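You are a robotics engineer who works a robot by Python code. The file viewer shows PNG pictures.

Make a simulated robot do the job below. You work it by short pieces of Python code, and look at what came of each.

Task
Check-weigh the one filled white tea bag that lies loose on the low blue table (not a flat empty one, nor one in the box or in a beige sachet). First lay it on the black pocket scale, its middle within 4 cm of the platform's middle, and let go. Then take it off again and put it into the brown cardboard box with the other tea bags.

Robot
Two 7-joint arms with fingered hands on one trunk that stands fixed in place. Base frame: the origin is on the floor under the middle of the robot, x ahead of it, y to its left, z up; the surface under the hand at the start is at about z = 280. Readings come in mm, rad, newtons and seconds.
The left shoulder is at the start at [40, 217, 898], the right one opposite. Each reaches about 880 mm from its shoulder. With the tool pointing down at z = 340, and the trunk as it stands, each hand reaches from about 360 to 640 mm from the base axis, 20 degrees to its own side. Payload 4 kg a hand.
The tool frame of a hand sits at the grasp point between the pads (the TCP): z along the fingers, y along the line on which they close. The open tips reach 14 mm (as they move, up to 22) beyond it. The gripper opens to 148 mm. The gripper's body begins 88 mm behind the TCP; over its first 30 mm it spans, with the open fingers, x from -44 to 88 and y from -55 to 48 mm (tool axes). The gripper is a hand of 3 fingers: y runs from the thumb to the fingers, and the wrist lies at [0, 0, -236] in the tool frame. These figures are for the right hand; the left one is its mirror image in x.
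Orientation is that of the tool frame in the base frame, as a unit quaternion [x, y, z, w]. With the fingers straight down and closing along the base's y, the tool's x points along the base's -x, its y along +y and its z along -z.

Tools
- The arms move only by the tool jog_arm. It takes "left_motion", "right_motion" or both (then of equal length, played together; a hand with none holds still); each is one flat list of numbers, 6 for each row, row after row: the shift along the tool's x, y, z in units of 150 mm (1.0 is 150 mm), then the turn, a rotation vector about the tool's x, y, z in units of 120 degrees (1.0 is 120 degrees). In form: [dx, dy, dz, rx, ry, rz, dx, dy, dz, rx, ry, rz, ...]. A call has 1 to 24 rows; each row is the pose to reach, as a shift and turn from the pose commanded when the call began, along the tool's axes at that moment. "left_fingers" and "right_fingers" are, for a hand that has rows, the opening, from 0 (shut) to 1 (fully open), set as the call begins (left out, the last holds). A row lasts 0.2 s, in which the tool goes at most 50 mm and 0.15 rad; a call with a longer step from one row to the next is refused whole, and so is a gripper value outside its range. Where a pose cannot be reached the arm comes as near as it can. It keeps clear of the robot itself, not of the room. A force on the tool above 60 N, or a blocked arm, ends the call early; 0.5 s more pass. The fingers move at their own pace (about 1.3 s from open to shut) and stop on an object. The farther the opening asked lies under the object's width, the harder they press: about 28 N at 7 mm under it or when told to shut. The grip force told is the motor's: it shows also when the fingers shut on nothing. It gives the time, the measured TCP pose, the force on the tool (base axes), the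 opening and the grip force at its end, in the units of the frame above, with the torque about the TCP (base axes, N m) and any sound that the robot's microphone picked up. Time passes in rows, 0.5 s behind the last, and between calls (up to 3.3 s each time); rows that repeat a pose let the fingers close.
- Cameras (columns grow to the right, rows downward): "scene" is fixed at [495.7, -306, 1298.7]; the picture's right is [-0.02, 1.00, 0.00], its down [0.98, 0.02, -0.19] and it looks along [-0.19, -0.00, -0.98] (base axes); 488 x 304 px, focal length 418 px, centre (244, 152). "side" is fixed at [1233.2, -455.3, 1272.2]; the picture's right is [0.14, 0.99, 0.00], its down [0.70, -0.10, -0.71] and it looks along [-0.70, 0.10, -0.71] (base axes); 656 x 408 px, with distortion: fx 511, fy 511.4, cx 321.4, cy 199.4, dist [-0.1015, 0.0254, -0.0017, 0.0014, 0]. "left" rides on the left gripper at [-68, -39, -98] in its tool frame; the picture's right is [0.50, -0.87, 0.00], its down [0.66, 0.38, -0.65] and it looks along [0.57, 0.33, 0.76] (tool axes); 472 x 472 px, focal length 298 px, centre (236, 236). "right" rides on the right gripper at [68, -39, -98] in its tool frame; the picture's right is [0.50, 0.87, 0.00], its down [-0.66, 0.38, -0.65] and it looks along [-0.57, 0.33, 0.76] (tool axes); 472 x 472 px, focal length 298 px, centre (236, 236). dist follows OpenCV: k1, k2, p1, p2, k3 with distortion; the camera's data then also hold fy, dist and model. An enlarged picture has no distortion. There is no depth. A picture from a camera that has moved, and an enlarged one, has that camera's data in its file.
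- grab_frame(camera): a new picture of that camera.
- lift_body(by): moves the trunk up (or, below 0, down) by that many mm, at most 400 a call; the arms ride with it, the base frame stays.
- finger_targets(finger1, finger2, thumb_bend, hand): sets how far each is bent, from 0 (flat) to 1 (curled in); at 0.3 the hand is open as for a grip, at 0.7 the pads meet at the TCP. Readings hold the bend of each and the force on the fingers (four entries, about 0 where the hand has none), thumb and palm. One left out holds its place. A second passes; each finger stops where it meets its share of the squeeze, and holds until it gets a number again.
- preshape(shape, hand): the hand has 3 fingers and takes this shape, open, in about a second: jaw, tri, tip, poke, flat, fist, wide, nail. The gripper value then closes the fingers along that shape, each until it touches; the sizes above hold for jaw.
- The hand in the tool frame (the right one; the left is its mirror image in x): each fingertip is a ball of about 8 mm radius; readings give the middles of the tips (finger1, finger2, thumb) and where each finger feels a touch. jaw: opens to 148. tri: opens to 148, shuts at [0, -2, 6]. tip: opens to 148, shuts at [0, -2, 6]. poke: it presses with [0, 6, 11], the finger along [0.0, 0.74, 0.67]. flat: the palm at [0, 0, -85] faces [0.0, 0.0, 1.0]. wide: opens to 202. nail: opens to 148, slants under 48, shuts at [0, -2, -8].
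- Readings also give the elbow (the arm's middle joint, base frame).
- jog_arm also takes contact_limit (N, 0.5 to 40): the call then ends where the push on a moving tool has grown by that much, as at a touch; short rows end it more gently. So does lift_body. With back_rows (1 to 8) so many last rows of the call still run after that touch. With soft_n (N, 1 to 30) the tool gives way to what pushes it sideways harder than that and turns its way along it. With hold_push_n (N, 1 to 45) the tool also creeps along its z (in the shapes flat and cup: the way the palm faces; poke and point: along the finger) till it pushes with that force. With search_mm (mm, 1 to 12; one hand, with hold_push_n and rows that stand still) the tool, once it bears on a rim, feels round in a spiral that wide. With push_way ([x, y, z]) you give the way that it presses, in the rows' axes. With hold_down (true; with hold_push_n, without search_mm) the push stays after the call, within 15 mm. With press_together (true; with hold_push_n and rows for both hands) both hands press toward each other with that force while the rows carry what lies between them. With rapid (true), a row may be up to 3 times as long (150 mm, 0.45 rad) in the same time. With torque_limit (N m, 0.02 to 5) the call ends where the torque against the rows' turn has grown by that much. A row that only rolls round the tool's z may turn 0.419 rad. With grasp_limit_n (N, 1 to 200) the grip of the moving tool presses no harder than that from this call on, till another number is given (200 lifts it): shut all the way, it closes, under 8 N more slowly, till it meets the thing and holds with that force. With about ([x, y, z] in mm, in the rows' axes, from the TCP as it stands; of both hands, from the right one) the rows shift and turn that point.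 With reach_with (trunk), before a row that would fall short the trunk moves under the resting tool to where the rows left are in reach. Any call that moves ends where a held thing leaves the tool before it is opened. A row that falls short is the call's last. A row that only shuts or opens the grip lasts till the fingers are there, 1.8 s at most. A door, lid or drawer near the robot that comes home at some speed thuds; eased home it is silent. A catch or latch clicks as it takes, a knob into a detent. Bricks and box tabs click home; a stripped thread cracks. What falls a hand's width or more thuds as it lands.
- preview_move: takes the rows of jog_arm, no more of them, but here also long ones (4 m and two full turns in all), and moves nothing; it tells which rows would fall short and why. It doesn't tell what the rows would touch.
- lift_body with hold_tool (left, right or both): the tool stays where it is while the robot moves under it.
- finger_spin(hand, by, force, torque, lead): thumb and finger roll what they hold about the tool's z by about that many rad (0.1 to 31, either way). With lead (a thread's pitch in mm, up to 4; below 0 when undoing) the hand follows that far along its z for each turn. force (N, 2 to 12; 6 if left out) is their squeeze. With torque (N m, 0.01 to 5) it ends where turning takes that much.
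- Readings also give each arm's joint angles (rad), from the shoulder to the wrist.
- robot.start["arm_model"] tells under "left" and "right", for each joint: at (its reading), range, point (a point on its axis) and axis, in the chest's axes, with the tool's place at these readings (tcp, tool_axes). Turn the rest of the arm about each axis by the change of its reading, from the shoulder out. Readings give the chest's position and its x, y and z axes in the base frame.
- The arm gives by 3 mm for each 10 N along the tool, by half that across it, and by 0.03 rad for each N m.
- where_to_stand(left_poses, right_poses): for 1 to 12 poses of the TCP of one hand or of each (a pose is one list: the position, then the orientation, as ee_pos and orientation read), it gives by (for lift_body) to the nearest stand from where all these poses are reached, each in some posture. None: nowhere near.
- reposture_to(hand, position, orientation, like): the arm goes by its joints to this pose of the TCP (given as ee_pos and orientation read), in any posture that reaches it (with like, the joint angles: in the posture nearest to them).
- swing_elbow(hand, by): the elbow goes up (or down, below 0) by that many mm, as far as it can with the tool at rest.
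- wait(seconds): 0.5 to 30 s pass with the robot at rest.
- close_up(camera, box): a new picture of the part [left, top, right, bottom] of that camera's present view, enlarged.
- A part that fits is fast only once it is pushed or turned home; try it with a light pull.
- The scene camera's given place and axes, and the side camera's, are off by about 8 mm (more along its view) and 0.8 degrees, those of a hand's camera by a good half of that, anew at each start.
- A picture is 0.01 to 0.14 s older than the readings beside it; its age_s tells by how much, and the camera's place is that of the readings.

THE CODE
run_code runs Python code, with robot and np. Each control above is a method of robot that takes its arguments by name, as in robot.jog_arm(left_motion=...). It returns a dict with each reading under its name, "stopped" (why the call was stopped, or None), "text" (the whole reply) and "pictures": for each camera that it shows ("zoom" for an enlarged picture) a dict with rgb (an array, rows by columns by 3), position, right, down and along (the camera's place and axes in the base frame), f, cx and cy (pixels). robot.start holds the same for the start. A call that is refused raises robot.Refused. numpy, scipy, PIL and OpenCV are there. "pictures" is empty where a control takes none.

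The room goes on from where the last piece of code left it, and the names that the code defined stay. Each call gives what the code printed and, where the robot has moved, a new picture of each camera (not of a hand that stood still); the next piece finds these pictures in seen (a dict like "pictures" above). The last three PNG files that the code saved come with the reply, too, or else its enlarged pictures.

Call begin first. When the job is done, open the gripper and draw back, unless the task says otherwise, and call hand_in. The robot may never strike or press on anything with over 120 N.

Request:
begin()

```text
The code runs in /workdir/runs/start0.
time_s: 0.0
left_ee_pos: [310.5, -11.5, 615.1]
left_orientation: [0.0, 1.0, 0.001, -0.001]
left_ft_force: [0.3, 0.0, 0.3]
left_moment: [-0.05, -0.01, 0.0]
left_width: 147.7
left_grasp_force: 0.0
left_shape: jaw
left_bend: [0.3, 0.3, 0.3]
left_finger forces: [0.0, 0.1, 0.1, 0.0, 0.0, 0.0]
left_fingertips: [[-71.0, 41.3, 5.9], [71.3, 41.2, 6.7], [0.2, -82.4, 5.8]]
left_joint angles: [1.562, 0.173, -1.742, 2.164, 1.998, -1.717, -2.189]
left_elbow: [405.1, 248.9, 891.6]
right_ee_pos: [317.1, -402.3, 592.9]
right_orientation: [-0.002, 1.0, 0.001, 0.001]
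right_ft_force: [-0.1, -0.5, -0.3]
right_moment: [-0.01, -0.01, 0.03]
right_width: 148.2
right_grasp_force: 0.1
right_shape: jaw
right_bend: [0.3, 0.3, 0.3]
right_finger forces: [0.0, 0.0, 0.0, 0.0, 0.1, 0.1]
right_fingertips: [[70.8, 40.9, 5.8], [-70.6, 40.7, 6.0], [0.7, -81.5, 6.1]]
right_joint angles: [0.66, 1.41, -0.834, 2.231, 1.953, -1.845, -0.216]
right_elbow: [105.4, -573.2, 843.8]
trunk travel left (down, up): [-68.0, 437.0]
chest position: [-7.4, -0.8, 898.4]
chest axes: [[1.0, 0.0, 0.008], [0.0, 1.0, 0.0013], [-0.008, -0.0013, 1.0]]
at 0 s; pictures: scene, right, left, side
```

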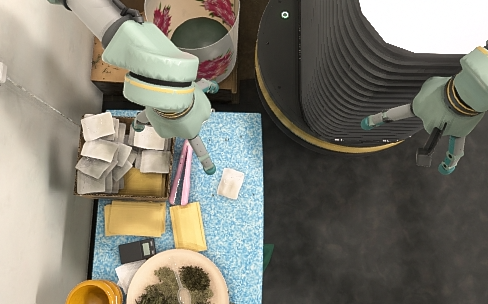

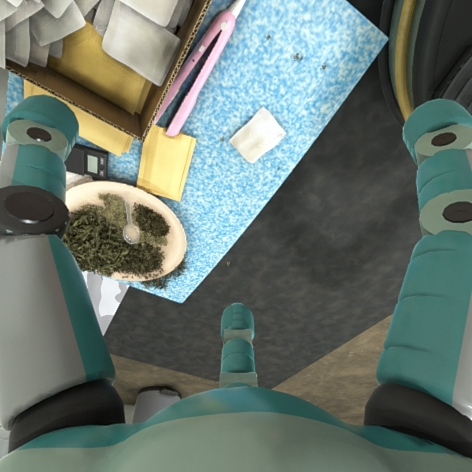

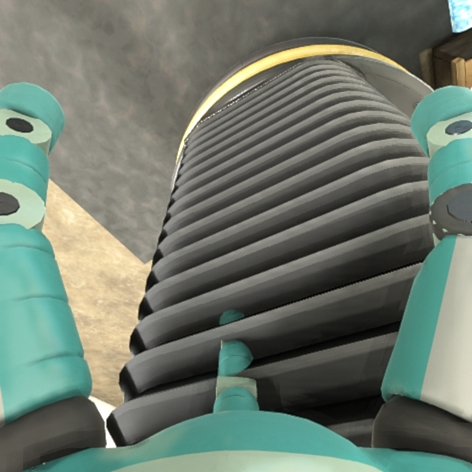

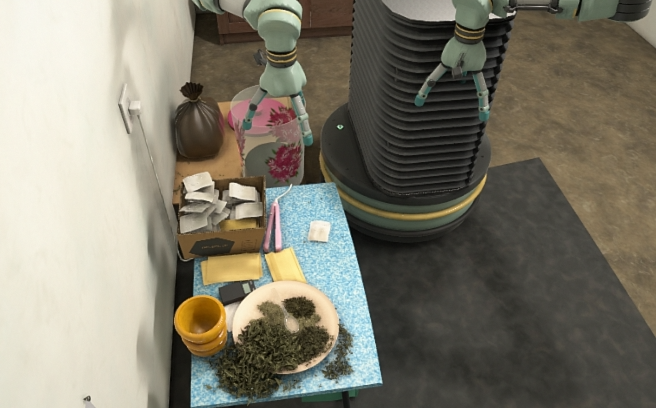

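```python
from PIL import Image
import cv2
print(robot.start.keys())
for k,p in robot.start['pictures'].items():
    print(k,{a:(b if a!='rgb' else b.shape) for a,b in p.items()})
print(robot.start['arm_model'])
z1=robot.close_up(camera='scene',box=[70,200,230,304])
z2=robot.close_up(camera='side',box=[170,230,330,350])
z3=robot.close_up(camera='scene',box=[60,100,270,240])
```

```text
dict_keys(['stopped', 'text', 'time_s', 'left_ee_pos', 'left_orientation', 'left_ft_force', 'left_moment', 'left_width', 'left_grasp_force', 'left_shape', 'left_bend', 'left_finger forces', 'left_fingertips', 'left_joint angles', 'left_elbow', 'right_ee_pos', 'right_orientation', 'right_ft_force', 'right_moment', 'right_width', 'right_grasp_force', 'right_shape', 'right_bend', 'right_finger forces', 'right_fingertips', 'right_joint angles', 'right_elbow', 'trunk travel left (down, up)', 'chest position', 'chest axes', 'pictures', 'arm_model'])
scene {'position': array([ 495.7, -306. , 1298.7]), 'right': array([-0.0242,  0.9997,  0.    ]), 'down': array([ 0.9811,  0.0238, -0.1922]), 'along': array([-0.1921, -0.0047, -0.9814]), 'f': 417.6, 'cx': 244.0, 'cy': 152.0, 'age_s': 0.051, 'rgb': (304, 488, 3)}
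right {'position': array([ 249.7, -442. ,  689.3]), 'right': array([-0.5028,  0.8644, -0.0022]), 'down': array([0.653 , 0.3816, 0.6542]), 'along': array([ 0.5663,  0.3274, -0.7564]), 'f': 298.1, 'cx': 236.0, 'cy': 236.0, 'age_s': 0.021, 'rgb': (472, 472, 3)}
left {'position': array([380.3, -52.1, 714.1]), 'right': array([-0.4993, -0.8665, -0.002 ]), 'down': array([-0.6558,  0.3764,  0.6544]), 'along': array([-0.5662,  0.328 , -0.7562]), 'f': 298.1, 'cx': 236.0, 'cy': 236.0, 'age_s': 0.029, 'rgb': (472, 472, 3)}
side {'position': array([1233.2, -455.3, 1272.2]), 'right': array([0.1382, 0.9904, 0.    ]), 'down': array([ 0.6997, -0.0976, -0.7078]), 'along': array([-0.701 ,  0.0978, -0.7064]), 'f': 511.0, 'cx': 321.4, 'cy': 199.4, 'fy': 511.4, 'dist': array([-0.1015,  0.0254, -0.0017,  0.0014,  0.    ]), 'model': 'radial', 'age_s': 0.101, 'rgb': (408, 656, 3)}
{'left': {'at': [1.5612, 0.17296, -1.74201, 2.16386, 1.99788, -1.71828, -2.18812], 'range': [[-1.15192, 2.96706], [-0.40143, 2.56563], [-2.56563, 2.56563], [0.03491, 2.51327], [-2.86234, 2.86234], [-2.86234, 2.86234], [-3.00197, 3.00197]], 'point': [[47.1, 147.6, -1.3], [47.1, 217.7, -1.4], [155.1, 236.6, -3.3], [411.9, 251.4, -13.0], [402.6, 159.2, -28.1], [324.7, -11.0, -53.3], [323.8, -11.1, -108.3]], 'axis': [[0.0, -1.0, 0.0013], [0.0176, 0.0013, 0.9998], [-0.9849, -0.172, 0.0175], [-0.0466, 0.1667, -0.9849], [0.4124, 0.9012, 0.133], [-0.494, 0.7062, 0.5071], [0.0152, 0.0009, 0.9999]], 'slides': [False, False, False, False, False, False, False], 'tcp': [321.1, -11.2, -288.9], 'tool_axes': [[-0.9999, -0.0007, 0.0152], [-0.0007, 1.0, -0.0009], [-0.0152, -0.0009, -0.9999]]}, 'right': {'at': [0.66026, 1.4097, -0.83462, 2.23001, 1.95355, -1.84411, -0.21607], 'range': [[-1.15192, 2.96706], [-0.40143, 2.56563], [-2.56563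, 2.56563], [0.03491, 2.51327], [-2.86234, 2.86234], [-2.86234, 2.86234], [-3.00197, 3.00197]], 'point': [[47.1, -145.3, -1.0], [47.1, -215.4, -0.9], [57.8, -323.6, -14.7], [112.1, -572.4, -52.2], [195.8, -531.6, -63.7], [330.5, -399.7, -75.1], [329.7, -399.9, -130.1]], 'axis': [[0.0, -1.0, 0.0013], [-0.7947, -0.0008, -0.607], [0.0974, -0.9872, -0.1262], [0.1865, -0.1064, 0.9767], [0.7132, 0.6984, -0.0601], [0.8391, -0.1848, -0.5116], [-0.0142, -0.0032, -0.9999]], 'slides': [False, False, False, False, False, False, False], 'tcp': [327.2, -400.4, -310.7], 'tool_axes': [[-0.9999, -0.003, 0.0142], [-0.003, 1.0, -0.0032], [-0.0142, -0.0032, -0.9999]]}}
at 0 s; pictures: 002_zoom.png, 003_zoom.png, 004_zoom.png
```

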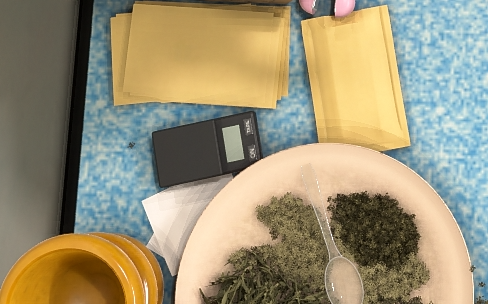

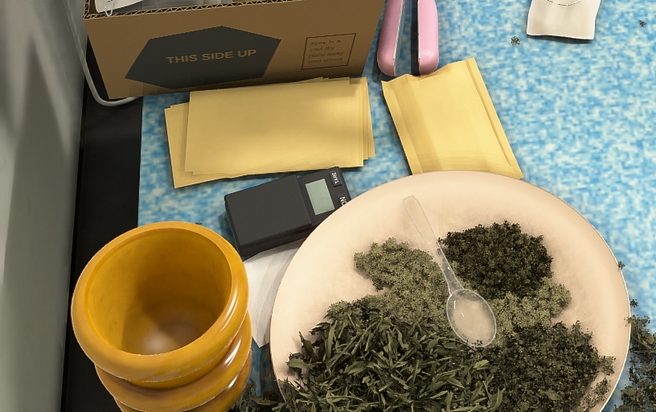

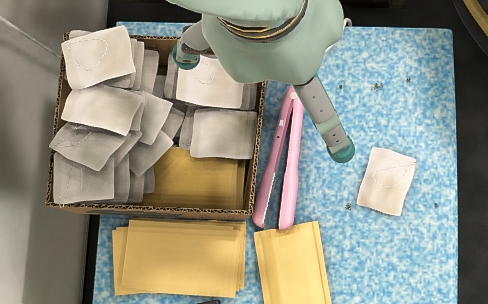

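```python
from scipy.spatial.transform import Rotation as Rot
def ray(p,u,v):
    if 'dist' in p and p.get('dist') is not None and np.any(p['dist']):
        K=np.array([[p['f'],0,p['cx']],[0,p['fy'],p['cy']],[0,0,1.]])
        x,y=cv2.undistortPoints(np.array([[[u,v]]],float),K,np.array(p['dist']))[0,0]
    else:
        x=(u-p['cx'])/p['f'];y=(v-p['cy'])/p.get('fy',p['f'])
    d=np.array(p['along'])+x*np.array(p['right'])+y*np.array(p['down'])
    return np.array(p['position'],float),d/np.linalg.norm(d)
def onz(p,u,v,z):
    o,d=ray(p,u,v);return o+d*(z-o[2])/d[2]
def tri(*obs):
    A=np.zeros((3,3));b=np.zeros(3);rs=[ray(*o) for o in obs]
    for o,d in rs:
        M=np.eye(3)-np.outer(d,d);A+=M;b+=M@o
    X=np.linalg.solve(A,b)
    return X,[np.linalg.norm(np.cross(X-o,d)) for o,d in rs]
def proj(p,X):
    v=np.array(X,float)-p['position'];z=v@p['along']
    return p['cx']+p['f']*(v@p['right'])/z,p['cy']+p.get('fy',p['f'])*(v@p['down'])/z
S=robot.start['pictures']
np.set_printoptions(precision=1,suppress=True)
print('bag',tri((S['scene'],230,183.5),(S['side'],319,231.5),(S['right'],257.5,135.5)))
print('bag',tri((S['scene'],230,183.5),(S['right'],257.5,135.5)))
print('corner',tri((S['scene'],261,113),(S['side'],334.5,183),(S['right'],388,39)))
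print(z1['pictures'].keys(),{a:(b if a!='rgb' else b.shape) for a,b in z1['pictures']['zoom'].items()})
Z1=z1['pictures']['zoom'];Z2=z2['pictures']['zoom'];Z3=z3['pictures']['zoom']
print('display',tri((Z1,233,143),(Z2,319,196),(S['right'],92,163)))
print('scale corner',tri((Z1,152,132),(Z2,224,196)))
print('scale corner',tri((Z1,160,187),(Z2,239,247)))
print('box corner',tri((Z3,252,214),(S['side'],262,229),(S['right'],143,138)))
a=robot.close_up(camera='right',box=[210,90,310,190])
b=robot.close_up(camera='side',box=[170,165,350,275])
c=robot.close_up(camera='scene',box=[195,160,275,210])
```

```text
bag (array([ 376.2, -340.5,  294.7]), [np.float64(2.5677620233142204), np.float64(1.611520513609387), np.float64(4.106088561728716)])
bag (array([ 375.9, -339.9,  297.2]), [np.float64(3.2704713874775604), np.float64(3.27047138747755)])
corner (array([ 205.6, -272.8,  298.3]), [np.float64(5.561202071634196), np.float64(2.7886856600263163), np.float64(4.1954465207965494)])
dict_keys(['zoom']) {'position': array([ 495.7, -306. , 1298.7]), 'right': array([-0.,  1.,  0.]), 'down': array([ 1. ,  0. , -0.2]), 'along': array([-0.2, -0. , -1. ]), 'f': 1220.7, 'cx': 518.8, 'cy': -140.3, 'age_s': 0.051, 'rgb': (304, 488, 3)}
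display (array([ 532.1, -529.1,  296.7]), [np.float64(5.977036970050338), np.float64(4.340086044660045), np.float64(8.536714187524394)])
scale corner (array([ 528.6, -595.7,  308.8]), [np.float64(0.0593133688186109), np.float64(0.05931336881868732)])
scale corner (array([ 570.6, -585.9,  308.2]), [np.float64(0.24459545828883233), np.float64(0.24459545828884802)])
box corner (array([ 419.7, -474.2,  369.8]), [np.float64(3.482893554773259), np.float64(9.4410422125696), np.float64(10.099176670686067)])
at 0 s; pictures: 005_zoom.png, 006_zoom.png, 007_zoom.png
```

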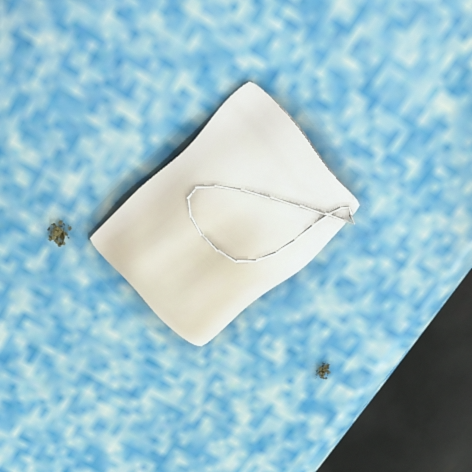

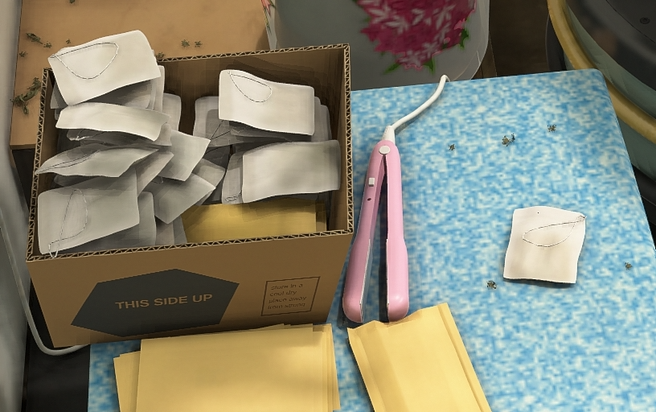

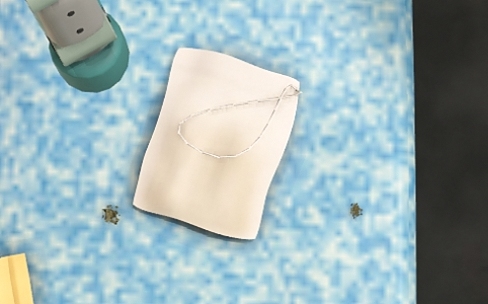

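```python
np.set_printoptions(precision=2,suppress=True)
last=dict(robot.start)
def upd(r):
    global last
    for k,v in r.items():
        if k!='pictures': last[k]=v
    return r
def pose():
    return np.array(last['right_ee_pos'],float),Rot.from_quat(last['right_orientation'])
def rows_to(P,R,step=30,ang=0.1,hold=0,nmin=1):
    p0,R0=pose()
    d=R0.inv().apply(np.array(P,float)-p0); rv=(R0.inv()*R).as_rotvec()
    n=max(nmin,int(np.ceil(max(np.linalg.norm(d)/step,np.linalg.norm(rv)/ang))))
    rows=[list(d*(i+1)/n/150)+list(rv*(i+1)/n/np.radians(120)) for i in range(n)]
    return rows+[rows[-1]]*hold
def flat(rows): return [float(x) for r in rows for x in r]
def show(r=None):
    r=last
    print('t',r['time_s'],'stop',r.get('stopped'),'pos',r['right_ee_pos'],'q',r['right_orientation'],'F',r['right_ft_force'],'w',r['right_width'],'g',r['right_grasp_force'],'ff',r['right_finger forces'],'tips',r['right_fingertips'],'elb',r['right_elbow'])
def move(P,R=None,step=30,ang=0.1,hold=0,quiet=False,**kw):
    if R is None: R=pose()[1]
    rows=rows_to(P,R,step,ang,hold)
    assert len(rows)<=24,len(rows)
    r=upd(robot.jog_arm(right_motion=flat(rows),**kw))
    if not quiet: show()
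    return r
def grip(f,n=3,**kw):
    r=upd(robot.jog_arm(right_motion=[0.]*6*n,right_fingers=f,**kw));show();return r
RD=Rot.from_quat([0,1,0,0])
def Rdown(yaw=0,tilt=0,tdir=0):
    # yaw about base z; then fingers lean by tilt (deg) toward heading tdir (deg)
    ax=np.array([np.sin(np.radians(tdir)),-np.cos(np.radians(tdir)),0])
    return Rot.from_rotvec(ax*np.radians(tilt))*Rot.from_euler('z',yaw,degrees=True)*RD
print(Rdown(0,20,0).apply([0,0,1]))
for t in (0,10,15,20,25):
    R=Rdown(0,t,-35)
    print(t,robot.where_to_stand(right_poses=[[545,-570,310]+list(R.as_quat())])['text'])
for sh in ('tip','nail','tri','jaw'):
    r=upd(robot.preshape(shape=sh,hand='right'));print(sh);show()
    for f in (0.55,0.4,0.3,0.15):
        grip(f)
```

```text
[ 0.34  0.   -0.94]
0 by: None
10 by: None
15 by: None
20 by: None
25 by: None
tip
t 0.9 stop None pos [317.1, -402.0, 592.5] q [-0.002, 1.0, 0.001, 0.002] F [0.6, -0.1, 0.3] w 148.2 g 0.0 ff [0.0, 0.0, 0.0, 0.1, 0.0, 0.0] tips [[70.8, 40.9, 5.8], [-70.6, 40.7, 6.0], [0.7, -81.5, 6.1]] elb [105.2, -572.8, 846.6]
t 3.8 stop None pos [319.7, -401.3, 592.0] q [-0.002, 1.0, 0.001, 0.002] F [-0.1, -0.4, 0.7] w 81.0 g 0.0 ff [0.1, 0.0, 0.0, 0.0, 0.0, 0.0] tips [[42.4, 23.8, 5.8], [-41.8, 23.8, 5.6], [-0.7, -48.8, 5.8]] elb [106.5, -574.1, 844.9]
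t 5.0 stop None pos [319.6, -401.3, 591.9] q [-0.002, 1.0, 0.001, 0.002] F [-0.1, -0.1, 0.0] w 58.8 g 0.0 ff [0.0, 0.0, 0.0, 0.0, 0.0, 0.0] tips [[31.9, 18.8, 5.5], [-32.2, 19.2, 6.1], [0.1, -37.3, 5.8]] elb [106.5, -574.1, 844.9]
t 6.5 stop None pos [319.6, -401.3, 591.9] q [-0.002, 1.0, 0.001, 0.002] F [0.1, -0.6, -0.1] w 44.6 g 0.1 ff [0.0, 0.0, 0.0, 0.1, 0.0, 0.0] tips [[26.2, 15.4, 6.2], [-25.6, 14.6, 6.0], [0.0, -30.1, 5.4]] elb [106.5, -574.1, 844.9]
t 7.8 stop None pos [319.6, -401.3, 591.9] q [-0.002, 1.0, 0.001, 0.002] F [0.1, 0.1, -0.9] w 21.3 g 0.0 ff [0.0, 0.0, 0.0, 0.0, 0.1, 0.0] tips [[15.4, 10.0, 6.0], [-15.9, 10.1, 5.9], [-0.1, -18.6, 6.2]] elb [106.5, -574.1, 844.9]
nail
t 8.8 stop None pos [319.6, -401.3, 591.9] q [-0.002, 1.0, 0.001, 0.002] F [-0.1, -0.2, 0.2] w 138.9 g 0.1 ff [0.0, 0.1, 0.0, 0.0, 0.0, 0.1] tips [[70.6, 40.6, 7.0], [-69.8, 39.5, 7.2], [0.0, -80.7, 6.5]] elb [106.5, -574.1, 844.9]
t 11.1 stop None pos [319.6, -401.3, 591.9] q [-0.002, 1.0, 0.001, 0.002] F [-0.5, -0.4, 0.4] w 80.1 g 0.0 ff [0.1, 0.0, 0.1, 0.0, 0.0, 0.0] tips [[41.3, 23.4, 6.3], [-40.6, 23.5, 6.6], [-0.1, -47.5, 6.7]] elb [106.5, -574.1, 844.9]
t 12.5 stop None pos [319.6, -401.3, 591.9] q [-0.002, 1.0, 0.001, 0.002] F [-0.5, -0.1, -0.3] w 56.4 g 0.1 ff [0.0, 0.1, 0.0, 0.1, 0.0, 0.0] tips [[30.3, 18.6, -1.3], [-30.6, 18.3, -2.6], [0.0, -37.3, -0.2]] elb [106.5, -574.1, 844.9]
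t 13.8 stop None pos [319.6, -401.3, 591.8] q [-0.002, 1.0, 0.001, 0.002] F [-0.4, -0.3, 0.0] w 43.4 g 0.1 ff [0.0, 0.2, 0.1, 0.1, 0.0, 0.0] tips [[25.9, 15.0, -8.6], [-26.3, 14.5, -7.8], [0.5, -29.6, -7.6]] elb [106.5, -574.1, 844.9]
t 15.2 stop None pos [319.6, -401.3, 591.9] q [-0.002, 1.0, 0.001, 0.002] F [-0.2, 0.5, 1.0] w 21.4 g 0.1 ff [0.1, 0.0, 0.1, 0.0, 0.1, 0.0] tips [[14.7, 8.3, -9.1], [-15.4, 9.3, -9.1], [0.1, -19.2, -7.8]] elb [106.5, -574.1, 844.9]
tri
t 16.1 stop None pos [319.6, -401.3, 591.9] q [-0.002, 1.0, 0.001, 0.002] F [-1.1, -0.7, 0.2] w 140.2 g 0.1 ff [0.0, 0.0, 0.0, 0.0, 0.1, 0.0] tips [[69.3, 40.4, 7.4], [-68.8, 40.4, 6.9], [0.1, -79.2, 5.8]] elb [106.5, -574.1, 844.9]
t 18.2 stop None pos [319.6, -401.3, 591.9] q [-0.002, 1.0, 0.001, 0.002] F [-0.5, -0.2, -0.5] w 80.6 g 0.2 ff [0.0, 0.1, 0.0, 0.0, 0.1, 0.0] tips [[41.7, 24.3, 5.5], [-42.3, 24.4, 5.3], [0.2, -48.8, 6.1]] elb [106.5, -574.1, 844.9]
t 19.8 stop None pos [319.6, -401.3, 591.9] q [-0.002, 1.0, 0.001, 0.002] F [-0.7, 0.3, -1.1] w 59.5 g 0.0 ff [0.0, 0.1, 0.1, 0.0, 0.0, 0.0] tips [[32.0, 18.1, 6.0], [-31.4, 18.3, 6.0], [-0.2, -38.2, 5.7]] elb [106.5, -574.1, 844.9]
t 21.1 stop None pos [319.6, -401.3, 591.9] q [-0.002, 1.0, 0.001, 0.002] F [0.9, -0.1, -0.8] w 44.3 g 0.0 ff [0.0, 0.1, 0.1, 0.0, 0.0, 0.0] tips [[26.4, 15.8, 6.0], [-25.6, 15.4, 6.1], [0.7, -30.5, 5.3]] elb [106.5, -574.1, 844.9]
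t 22.8 stop None pos [319.6, -401.3, 591.9] q [-0.002, 1.0, 0.001, 0.002] F [0.8, 0.4, -0.2] w 21.4 g 0.3 ff [0.1, 0.1, 0.0, 0.1, 0.0, 0.0] tips [[16.3, 8.7, 6.1], [-16.1, 9.7, 6.5], [-0.2, -19.1, 6.3]] elb [106.5, -574.1, 844.9]
jaw
t 23.6 stop None pos [319.6, -401.3, 591.9] q [-0.002, 1.0, 0.001, 0.002] F [0.1, -0.1, 0.4] w 141.5 g 0.0 ff [0.1, 0.0, 0.1, 0.1, 0.0, 0.0] tips [[69.2, 39.6, 6.3], [-70.4, 40.2, 7.2], [-0.2, -80.9, 6.8]] elb [106.5, -574.1, 844.9]
t 26.6 stop None pos [319.6, -401.3, 591.9] q [-0.002, 1.0, 0.001, 0.002] F [0.1, 0.5, -0.2] w 80.6 g 0.0 ff [0.1, 0.0, 0.1, 0.0, 0.0, 0.0] tips [[42.8, 23.5, 5.3], [-41.4, 23.3, 5.8], [0.3, -48.0, 6.3]] elb [106.5, -574.1, 844.9]
t 27.9 stop None pos [319.6, -401.3, 591.9] q [-0.002, 1.0, 0.001, 0.002] F [1.1, -0.3, -0.6] w 58.9 g 0.0 ff [0.0, 0.0, 0.0, 0.0, 0.1, 0.1] tips [[32.5, 17.5, 5.8], [-32.2, 17.9, 5.7], [0.3, -36.7, 6.5]] elb [106.5, -574.1, 844.9]
t 29.1 stop None pos [319.6, -401.3, 591.9] q [-0.002, 1.0, 0.001, 0.002] F [0.2, 1.1, 0.1] w 44.7 g 0.0 ff [0.1, 0.0, 0.1, 0.0, 0.0, 0.0] tips [[24.4, 15.0, 5.3], [-24.4, 14.4, 5.1], [-0.6, -30.5, 6.7]] elb [106.5, -574.1, 844.9]
t 30.8 stop None pos [319.6, -401.3, 591.9] q [-0.002, 1.0, 0.001, 0.002] F [-0.7, -1.1, -0.6] w 22.0 g 0.0 ff [0.0, 0.0, 0.1, 0.1, 0.0, 0.1] tips [[16.2, 8.6, 4.5], [-16.3, 9.5, 4.9], [0.6, -19.3, 5.8]] elb [106.5, -574.1, 844.9]
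at 31 s; pictures: scene, right, side
```

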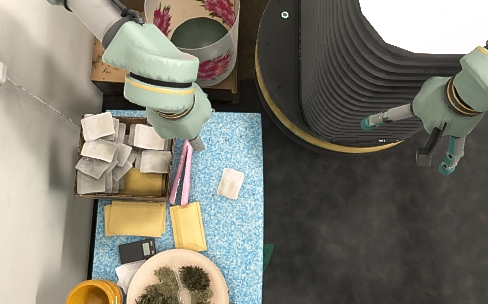

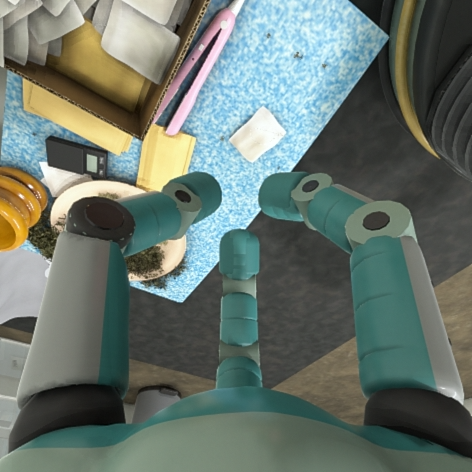

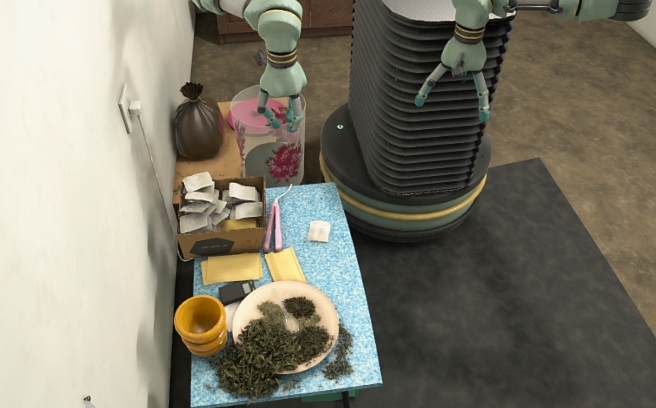

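```python
print(last['chest position'],last['trunk travel left (down, up)'])
for t in (20,30,40,50):
  for yaw in (-120,-60,0,60,120,180):
    R=Rdown(yaw,t,-35)
    r=robot.where_to_stand(right_poses=[[545.,-570.,310.]+[float(x) for x in R.as_quat()]])
    print(t,yaw,r['text'],end=' | ')
  print()
print(robot.where_to_stand(right_poses=[[376,-340,290,0,1,0,0]])['text'])
for t in (10,20,30):
    rows=rows_to([545,-570,320],Rdown(0,t,-35),step=100,ang=1)
    print(t,robot.preview_move(right_motion=flat(rows))['text'])
```

```text
[-7.2, -0.9, 898.4] [-68.0, 437.0]
20 -120 by: None | 20 -60 by: None | 20 0 by: None | 20 60 by: None | 20 120 by: None | 20 180 by: None | 
30 -120 by: None | 30 -60 by: None | 30 0 by: None | 30 60 by: None | 30 120 by: None | 30 180 by: None | 
40 -120 by: None | 40 -60 by: None | 40 0 by: None | 40 60 by: None | 40 120 by: None | 40 180 by: None | 
50 -120 by: None | 50 -60 by: None | 50 0 by: None | 50 60 by: None | 50 120 by: None | 50 180 by: None | 
by: 0.0
10 right hand would fall short: row 4 (row 4: the arm is stretched; short by 28.0 mm and 0.017 rad; the last pose is in reach with the trunk moved by -50.0 mm; with reach_with the robot looks for a place from which the rows are in reach)
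right fingertips at the last pose, as now bent (base frame): [[528.0, -563.0, 312.0], [560.0, -562.0, 316.0], [544.0, -591.0, 316.0]]
20 every row is in reach
right fingertips at the last pose, as now bent (base frame): [[529.0, -564.0, 309.0], [560.0, -563.0, 318.0], [544.0, -591.0, 318.0]]
30 every row is in reach
right fingertips at the last pose, as now bent (base frame): [[531.0, -565.0, 307.0], [560.0, -563.0, 319.0], [544.0, -591.0, 320.0]]
at 31 s; pictures: scene, side
```

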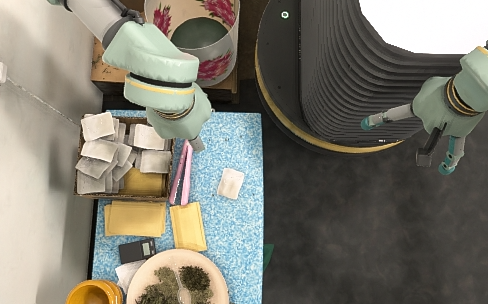

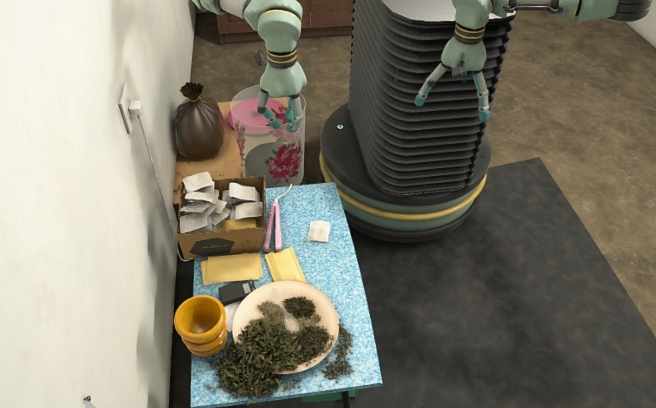

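```python
r=upd(robot.lift_body(by=-66));show();print(last['chest position'],last['trunk travel left (down, up)'],last['left_ee_pos'])
for t in (0,3,6,9,12):
    rows=rows_to([548,-570,315],Rdown(0,t,-35),step=100,ang=1)
    print(t,robot.preview_move(right_motion=flat(rows))['text'].split('\n')[0])
grip(0.7)
move([376,-340,420],Rdown(0))
V={}
def snap(name):
    r=robot.grab_frame(camera='right');V[name]=r['pictures']['right'];return V[name]
snap('b1');
```

```text
t 32.3 stop None pos [319.1, -400.9, 527.1] q [-0.002, 1.0, 0.001, 0.002] F [0.3, 0.7, 0.4] w 22.6 g 0.0 ff [0.0, 0.1, 0.0, 0.0, 0.0, 0.0] tips [[17.4, 9.1, 5.9], [-16.9, 8.9, 6.2], [0.6, -19.3, 5.8]] elb [104.8, -574.3, 783.0]
[-7.0, 0.3, 834.0] [-2.0, 503.0] [310.5, -12.5, 551.5]
0 right hand would fall short: row 4 (row 4: the arm is stretched; short by 35.0 mm and 0.0 rad; no clear posture reaches the last pose from here; it does with the tool turned by [-0.367, -0.367, 0.0] rad about the base axes; with reach_with the robot looks for a place from which the rows are in reach)
3 right hand would fall short: row 4 (row 4: the arm is stretched; short by 25.0 mm and 0.0 rad; no clear posture reaches the last pose from here; it does with the tool turned by [-0.367, -0.367, 0.0] rad about the base axes; with reach_with the robot looks for a place from which the rows are in reach)
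6 right hand would fall short: row 4 (row 4: the arm is stretched; short by 14.0 mm and 0.0 rad; no clear posture reaches the last pose from here; it does with the tool turned by [-0.367, -0.367, 0.0] rad about the base axes; with reach_with the robot looks for a place from which the rows are in reach)
9 every row is in reach
12 every row is in reach
t 33.9 stop None pos [319.0, -400.8, 526.7] q [-0.002, 1.0, 0.001, 0.002] F [-1.0, 1.1, 0.4] w 103.1 g 0.1 ff [0.0, 0.0, 0.0, 0.0, 0.1, 0.0] tips [[52.3, 29.6, 5.6], [-52.2, 30.2, 6.5], [0.3, -60.1, 5.9]] elb [104.8, -574.3, 783.0]
t 35.5 stop None pos [376.3, -338.6, 420.7] q [-0.002, 1.0, 0.001, 0.001] F [-0.6, -0.3, -0.2] w 103.1 g 0.1 ff [0.0, 0.1, 0.0, 0.0, 0.0, 0.0] tips [[52.3, 29.6, 5.6], [-52.2, 30.2, 6.5], [0.3, -60.1, 5.9]] elb [170.9, -522.8, 679.5]
at 36 s; pictures: scene, right, left, side
```

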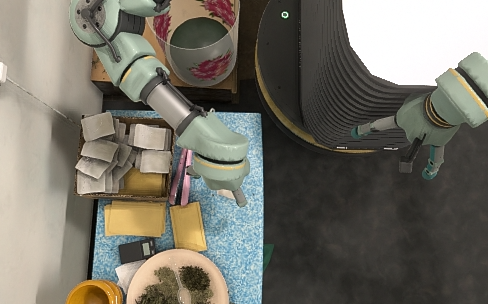

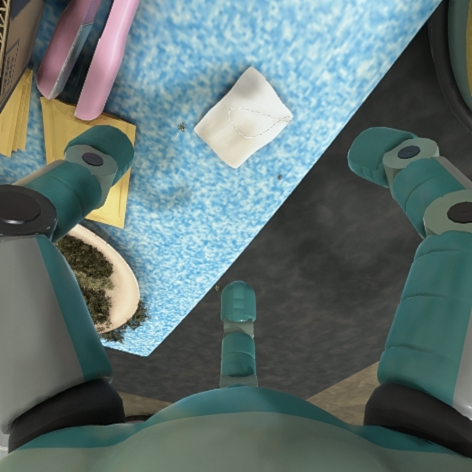

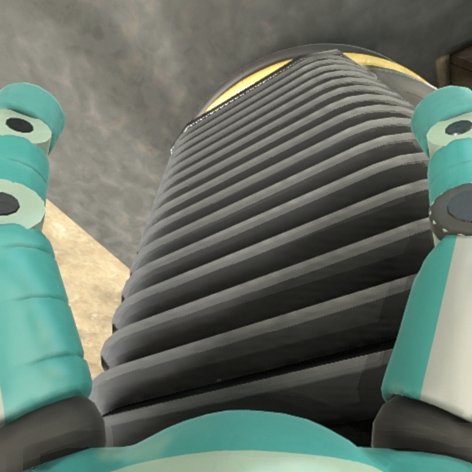

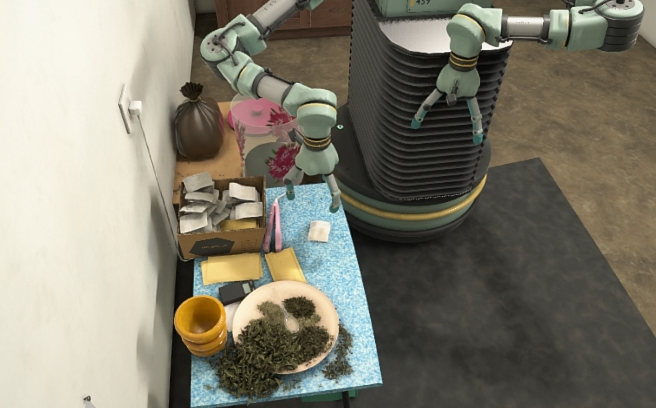

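```python
def zoom(name,box,cam='right'):
    r=robot.close_up(camera=cam,box=box);V[name]=r['pictures']['zoom'];return V[name]
def zoom_at(name,X,half=60):
    p=snap(name+'_full');u,v=proj(p,X)
    u=int(np.clip(u,half,472-half));v=int(np.clip(v,half,472-half))
    return zoom(name,[u-half,v-half,u+half,v+half])
B=[376,-340,290]
zoom_at('z1',B,75)
move([440,-290,400],Rdown(0));zoom_at('z2',B,90)
move([345,-350,350],Rdown(0));zoom_at('z3',B,80)
```

```text
t 36.6 stop None pos [440.7, -290.5, 399.2] q [0.003, 1.0, -0.003, -0.004] F [0.0, 0.0, 0.8] w 103.1 g 0.1 ff [0.0, 0.0, 0.1, 0.0, 0.1, 0.0] tips [[52.3, 29.6, 5.6], [-52.2, 30.2, 6.5], [0.3, -60.1, 5.9]] elb [230.0, -467.6, 646.2]
t 38.8 stop None pos [343.4, -352.6, 349.0] q [-0.003, 1.0, -0.002, 0.003] F [0.7, 0.2, -0.6] w 103.1 g 0.1 ff [0.0, 0.1, 0.1, 0.1, 0.0, 0.0] tips [[52.3, 29.6, 5.6], [-52.2, 30.2, 6.5], [0.3, -60.1, 5.9]] elb [135.3, -520.0, 655.1]
at 39 s; pictures: scene, right, side, 074_zoom.png, 077_zoom.png, 080_zoom.png
```

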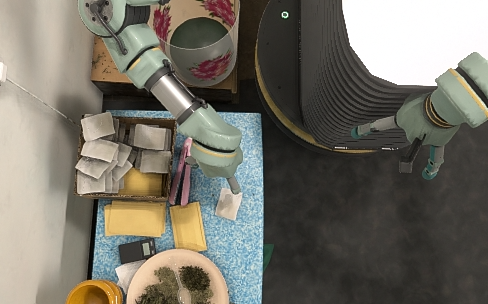

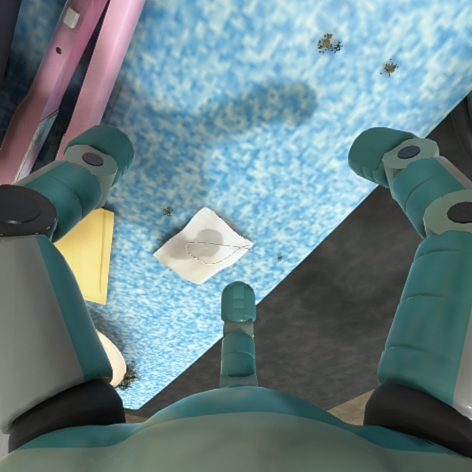

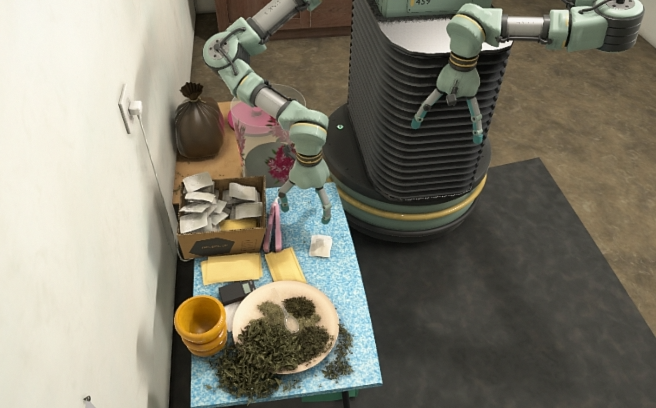

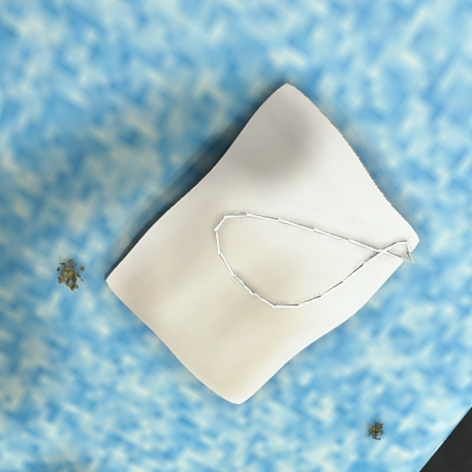

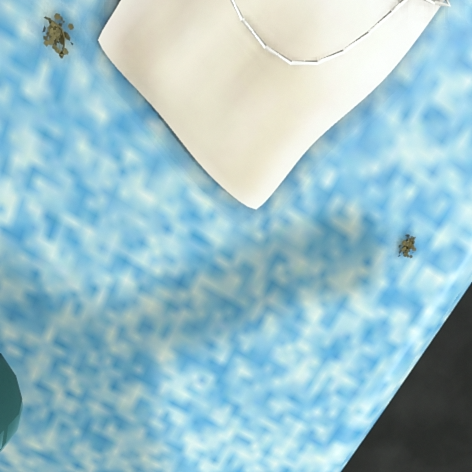

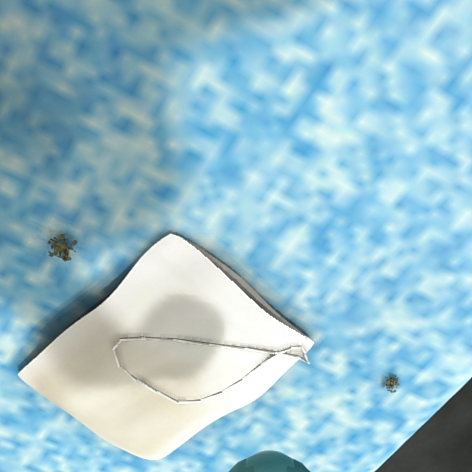

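```python
r=upd(robot.wait(seconds=2));show();print(r['text'][-300:])
zoom('s2',[195,165,275,225],cam='scene')
zoom('sd2',[290,220,350,270],cam='side')
zoom('z4',[140,180,270,310])
print('crumb1',tri((V['z1'],69,274),(V['z2'],57,36),(V['z3'],62,246)))
print('crumb2',tri((V['z1'],376,430),(V['z2'],407,245),(V['z3'],391,382)))
print('old corner',tri((V['z1'],106,279),(V['z2'],99,41)),tri((V['z1'],238,403),(V['z2'],256,209)))
```

```text
t 40.8 stop None pos [343.5, -352.6, 349.0] q [-0.002, 1.0, -0.002, 0.003] F [-0.2, 0.1, -0.7] w 103.1 g 0.1 ff [0.0, 0.0, 0.0, 0.1, 0.0, 0.1] tips [[52.3, 29.6, 5.6], [-52.2, 30.2, 6.5], [0.3, -60.1, 5.9]] elb [135.3, -520.0, 655.1]
.2, 30.2, 6.5], [0.3, -60.1, 5.9]]
right_joint angles: [0.405, 1.047, -0.916, 1.939, 1.443, -1.642, -0.312]
right_elbow: [135.3, -520.0, 655.1]
trunk travel left (down, up): [-2.0, 503.0]
chest position: [-6.9, 0.5, 833.6]
chest axes: [[1.0, 0.0, 0.0078], [0.0, 1.0, 0.0011], [-0.0078, -0.0011, 1.0]]
crumb1 (array([ 413.37, -370.04,  269.68]), [np.float64(0.5559217938458179), np.float64(0.26146577197804255), np.float64(0.3180098533247862)])
crumb2 (array([ 410.04, -272.1 ,  270.75]), [np.float64(0.5552316045373544), np.float64(0.36292250934357023), np.float64(0.22254331999472265)])
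old corner (array([ 409.77, -361.2 ,  268.39]), [np.float64(0.22679448482778375), np.float64(0.22679448482793202)]) (array([ 423.25, -311.95,  269.23]), [np.float64(0.5136986044200045), np.float64(0.513698604419984)])
at 41 s; pictures: scene, side, 083_zoom.png, 084_zoom.png, 085_zoom.png
```

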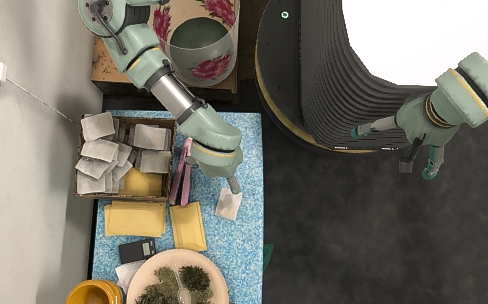

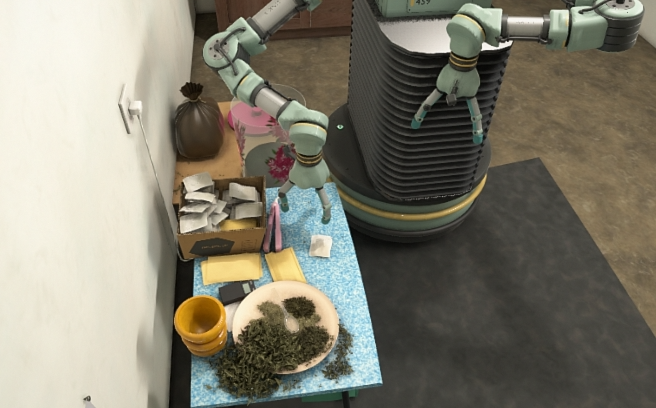

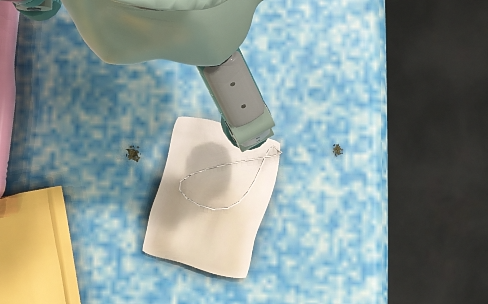

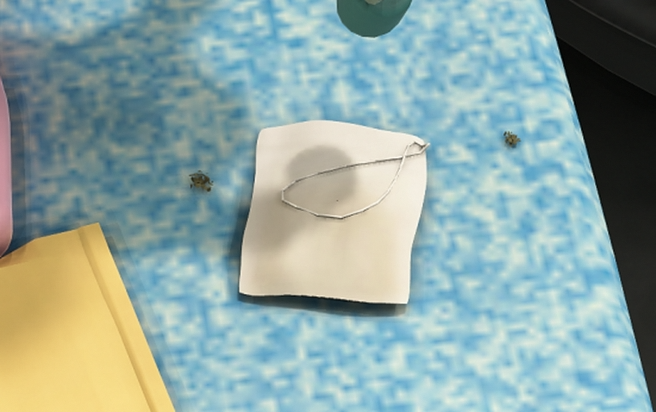

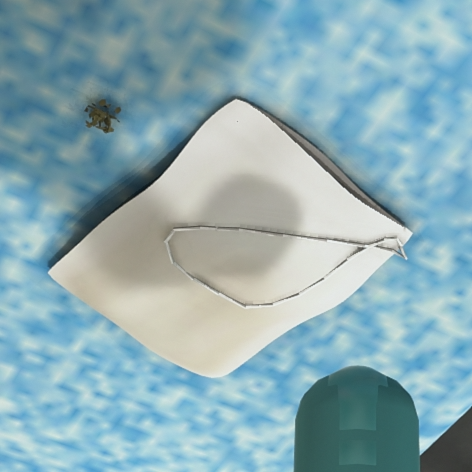

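```python
print([onz(V['z4'],u,v,275) for u,v in [(236,97),(413,231),(218,377),(49,271)]])
B=[445,-333,275]
move([440,-335,365],Rdown(0));zoom_at('z5',B,85)
move([440,-335,365],Rdown(-80),ang=0.14);zoom_at('z6',B,85)
```

```text
[array([ 392.5 , -349.63,  275.  ]), array([ 404.82, -301.14,  275.  ]), array([ 469.93, -316.14,  275.  ]), array([ 456.17, -364.45,  275.  ])]
t 42.1 stop None pos [440.9, -334.4, 366.9] q [0.002, 1.0, 0.002, -0.003] F [-0.7, 0.5, -0.2] w 103.1 g 0.1 ff [0.1, 0.0, 0.1, 0.0, 0.0, 0.0] tips [[52.3, 29.6, 5.6], [-52.2, 30.2, 6.5], [0.3, -60.1, 5.9]] elb [209.1, -477.6, 640.1]
t 44.6 stop None pos [439.4, -335.0, 363.4] q [0.642, 0.767, 0.002, 0.001] F [0.5, 1.0, -0.3] w 103.1 g 0.0 ff [0.0, 0.0, 0.0, 0.0, 0.0, 0.0] tips [[52.3, 29.6, 5.6], [-52.2, 30.2, 6.5], [0.3, -60.1, 5.9]] elb [208.3, -477.1, 638.0]
at 45 s; pictures: scene, right, side, 089_zoom.png, 092_zoom.png
```

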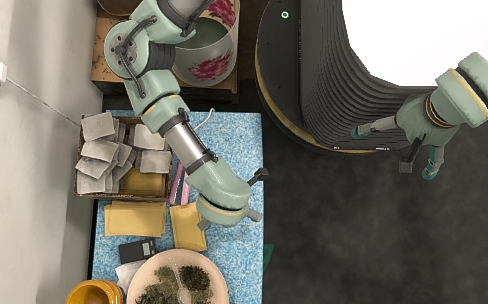

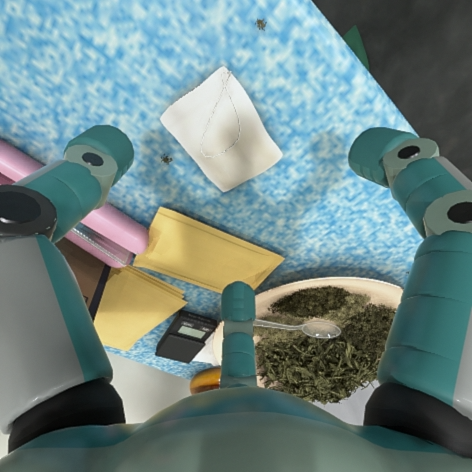

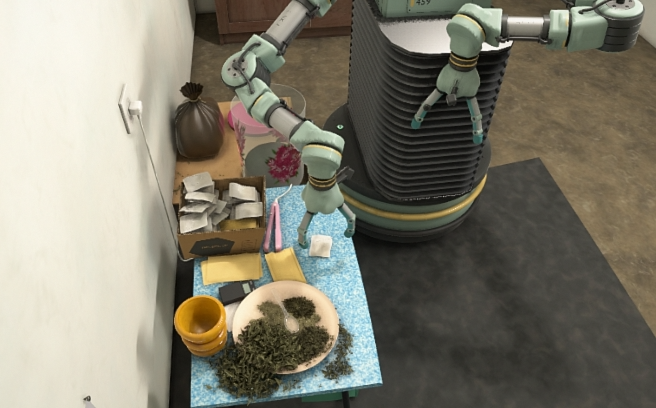

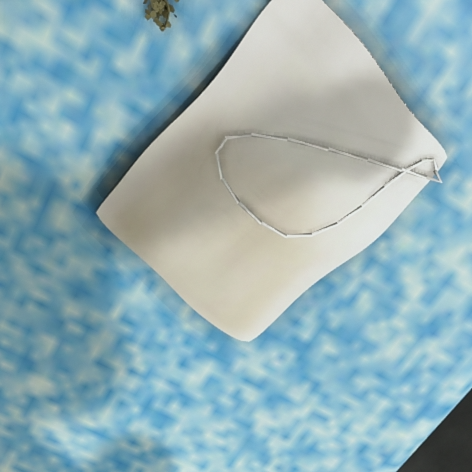

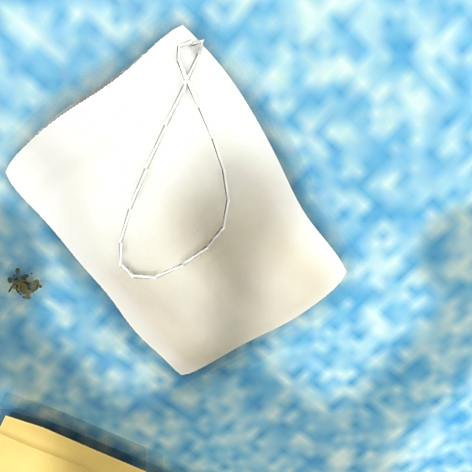

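```python
cs={'A':[(V['z4'],236,97),(V['z6'],5,174)],
    'B':[(V['z4'],413,231),(V['z5'],448,158),(V['z6'],184,25)],
    'C':[(V['z4'],218,377),(V['z5'],246,342),(V['z6'],346,273)],
    'D':[(V['z4'],49,271),(V['z5'],96,212),(V['z6'],183,375)],
    'str':[(V['z4'],246,306),(V['z5'],288,237),(V['z6'],223,230)],
    'crumb':[(V['z4'],101,116),(V['z5'],158,10),(V['z6'],24,283)]}
for k,o in cs.items(): print(k,tri(*o))
sift=cv2.SIFT_create(contrastThreshold=0.02)
def feats(p):
    im=p['rgb'].astype(np.uint8);g=im[:,:,0]
    g2=cv2.resize(g,None,fx=2,fy=2,interpolation=cv2.INTER_CUBIC)
    k,d=sift.detectAndCompute(g2,None)
    return np.array([kk.pt for kk in k])/2+0.25,d
names=['z1_full','z2_full','z3_full','z5_full','z6_full']
def rect(p,z=270,x0=250,y0=-420,W=300,H=170,s=2):
    xs,ys=np.meshgrid(np.arange(W*s)/s+x0,np.arange(H*s)/s+y0)
    X=np.stack([xs,ys,np.full_like(xs,z)],-1)-p['position']
    zz=X@p['along'];u=p['cx']+p['f']*(X@p['right'])/zz-0.5;v=p['cy']+p['f']*(X@p['down'])/zz-0.5
    return cv2.remap(p['rgb'].astype(np.uint8),u.astype(np.float32),v.astype(np.float32),cv2.INTER_CUBIC)
ims=[rect(V[n]) for n in names]
Image.fromarray(np.vstack([np.hstack(ims[:2]),np.hstack(ims[2:4]),np.hstack([ims[4],ims[4]*0])])).save('rect.png')
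```

```text
A (array([ 393.28, -351.84,  277.5 ]), [np.float64(2.765818045714134), np.float64(2.765818045714172)])
B (array([ 404.96, -303.72,  278.51]), [np.float64(2.5911311052526504), np.float64(0.971690935293142), np.float64(3.0330593007423055)])
C (array([ 465.86, -319.39,  281.14]), [np.float64(2.2225146509275744), np.float64(0.5196412903349011), np.float64(2.461656178257653)])
D (array([ 454.38, -365.86,  279.65]), [np.float64(2.3298621812112295), np.float64(0.7974203462919809), np.float64(2.839830223542526)])
str (array([ 434.77, -327.25,  287.79]), [np.float64(2.6528472603733046), np.float64(1.0512824447487845), np.float64(3.194920240494025)])
crumb (array([ 410.71, -371.5 ,  277.37]), [np.float64(2.1527199048166263), np.float64(0.898574889440782), np.float64(2.3194271501480106)])
at 45 s; pictures: rect.png
```

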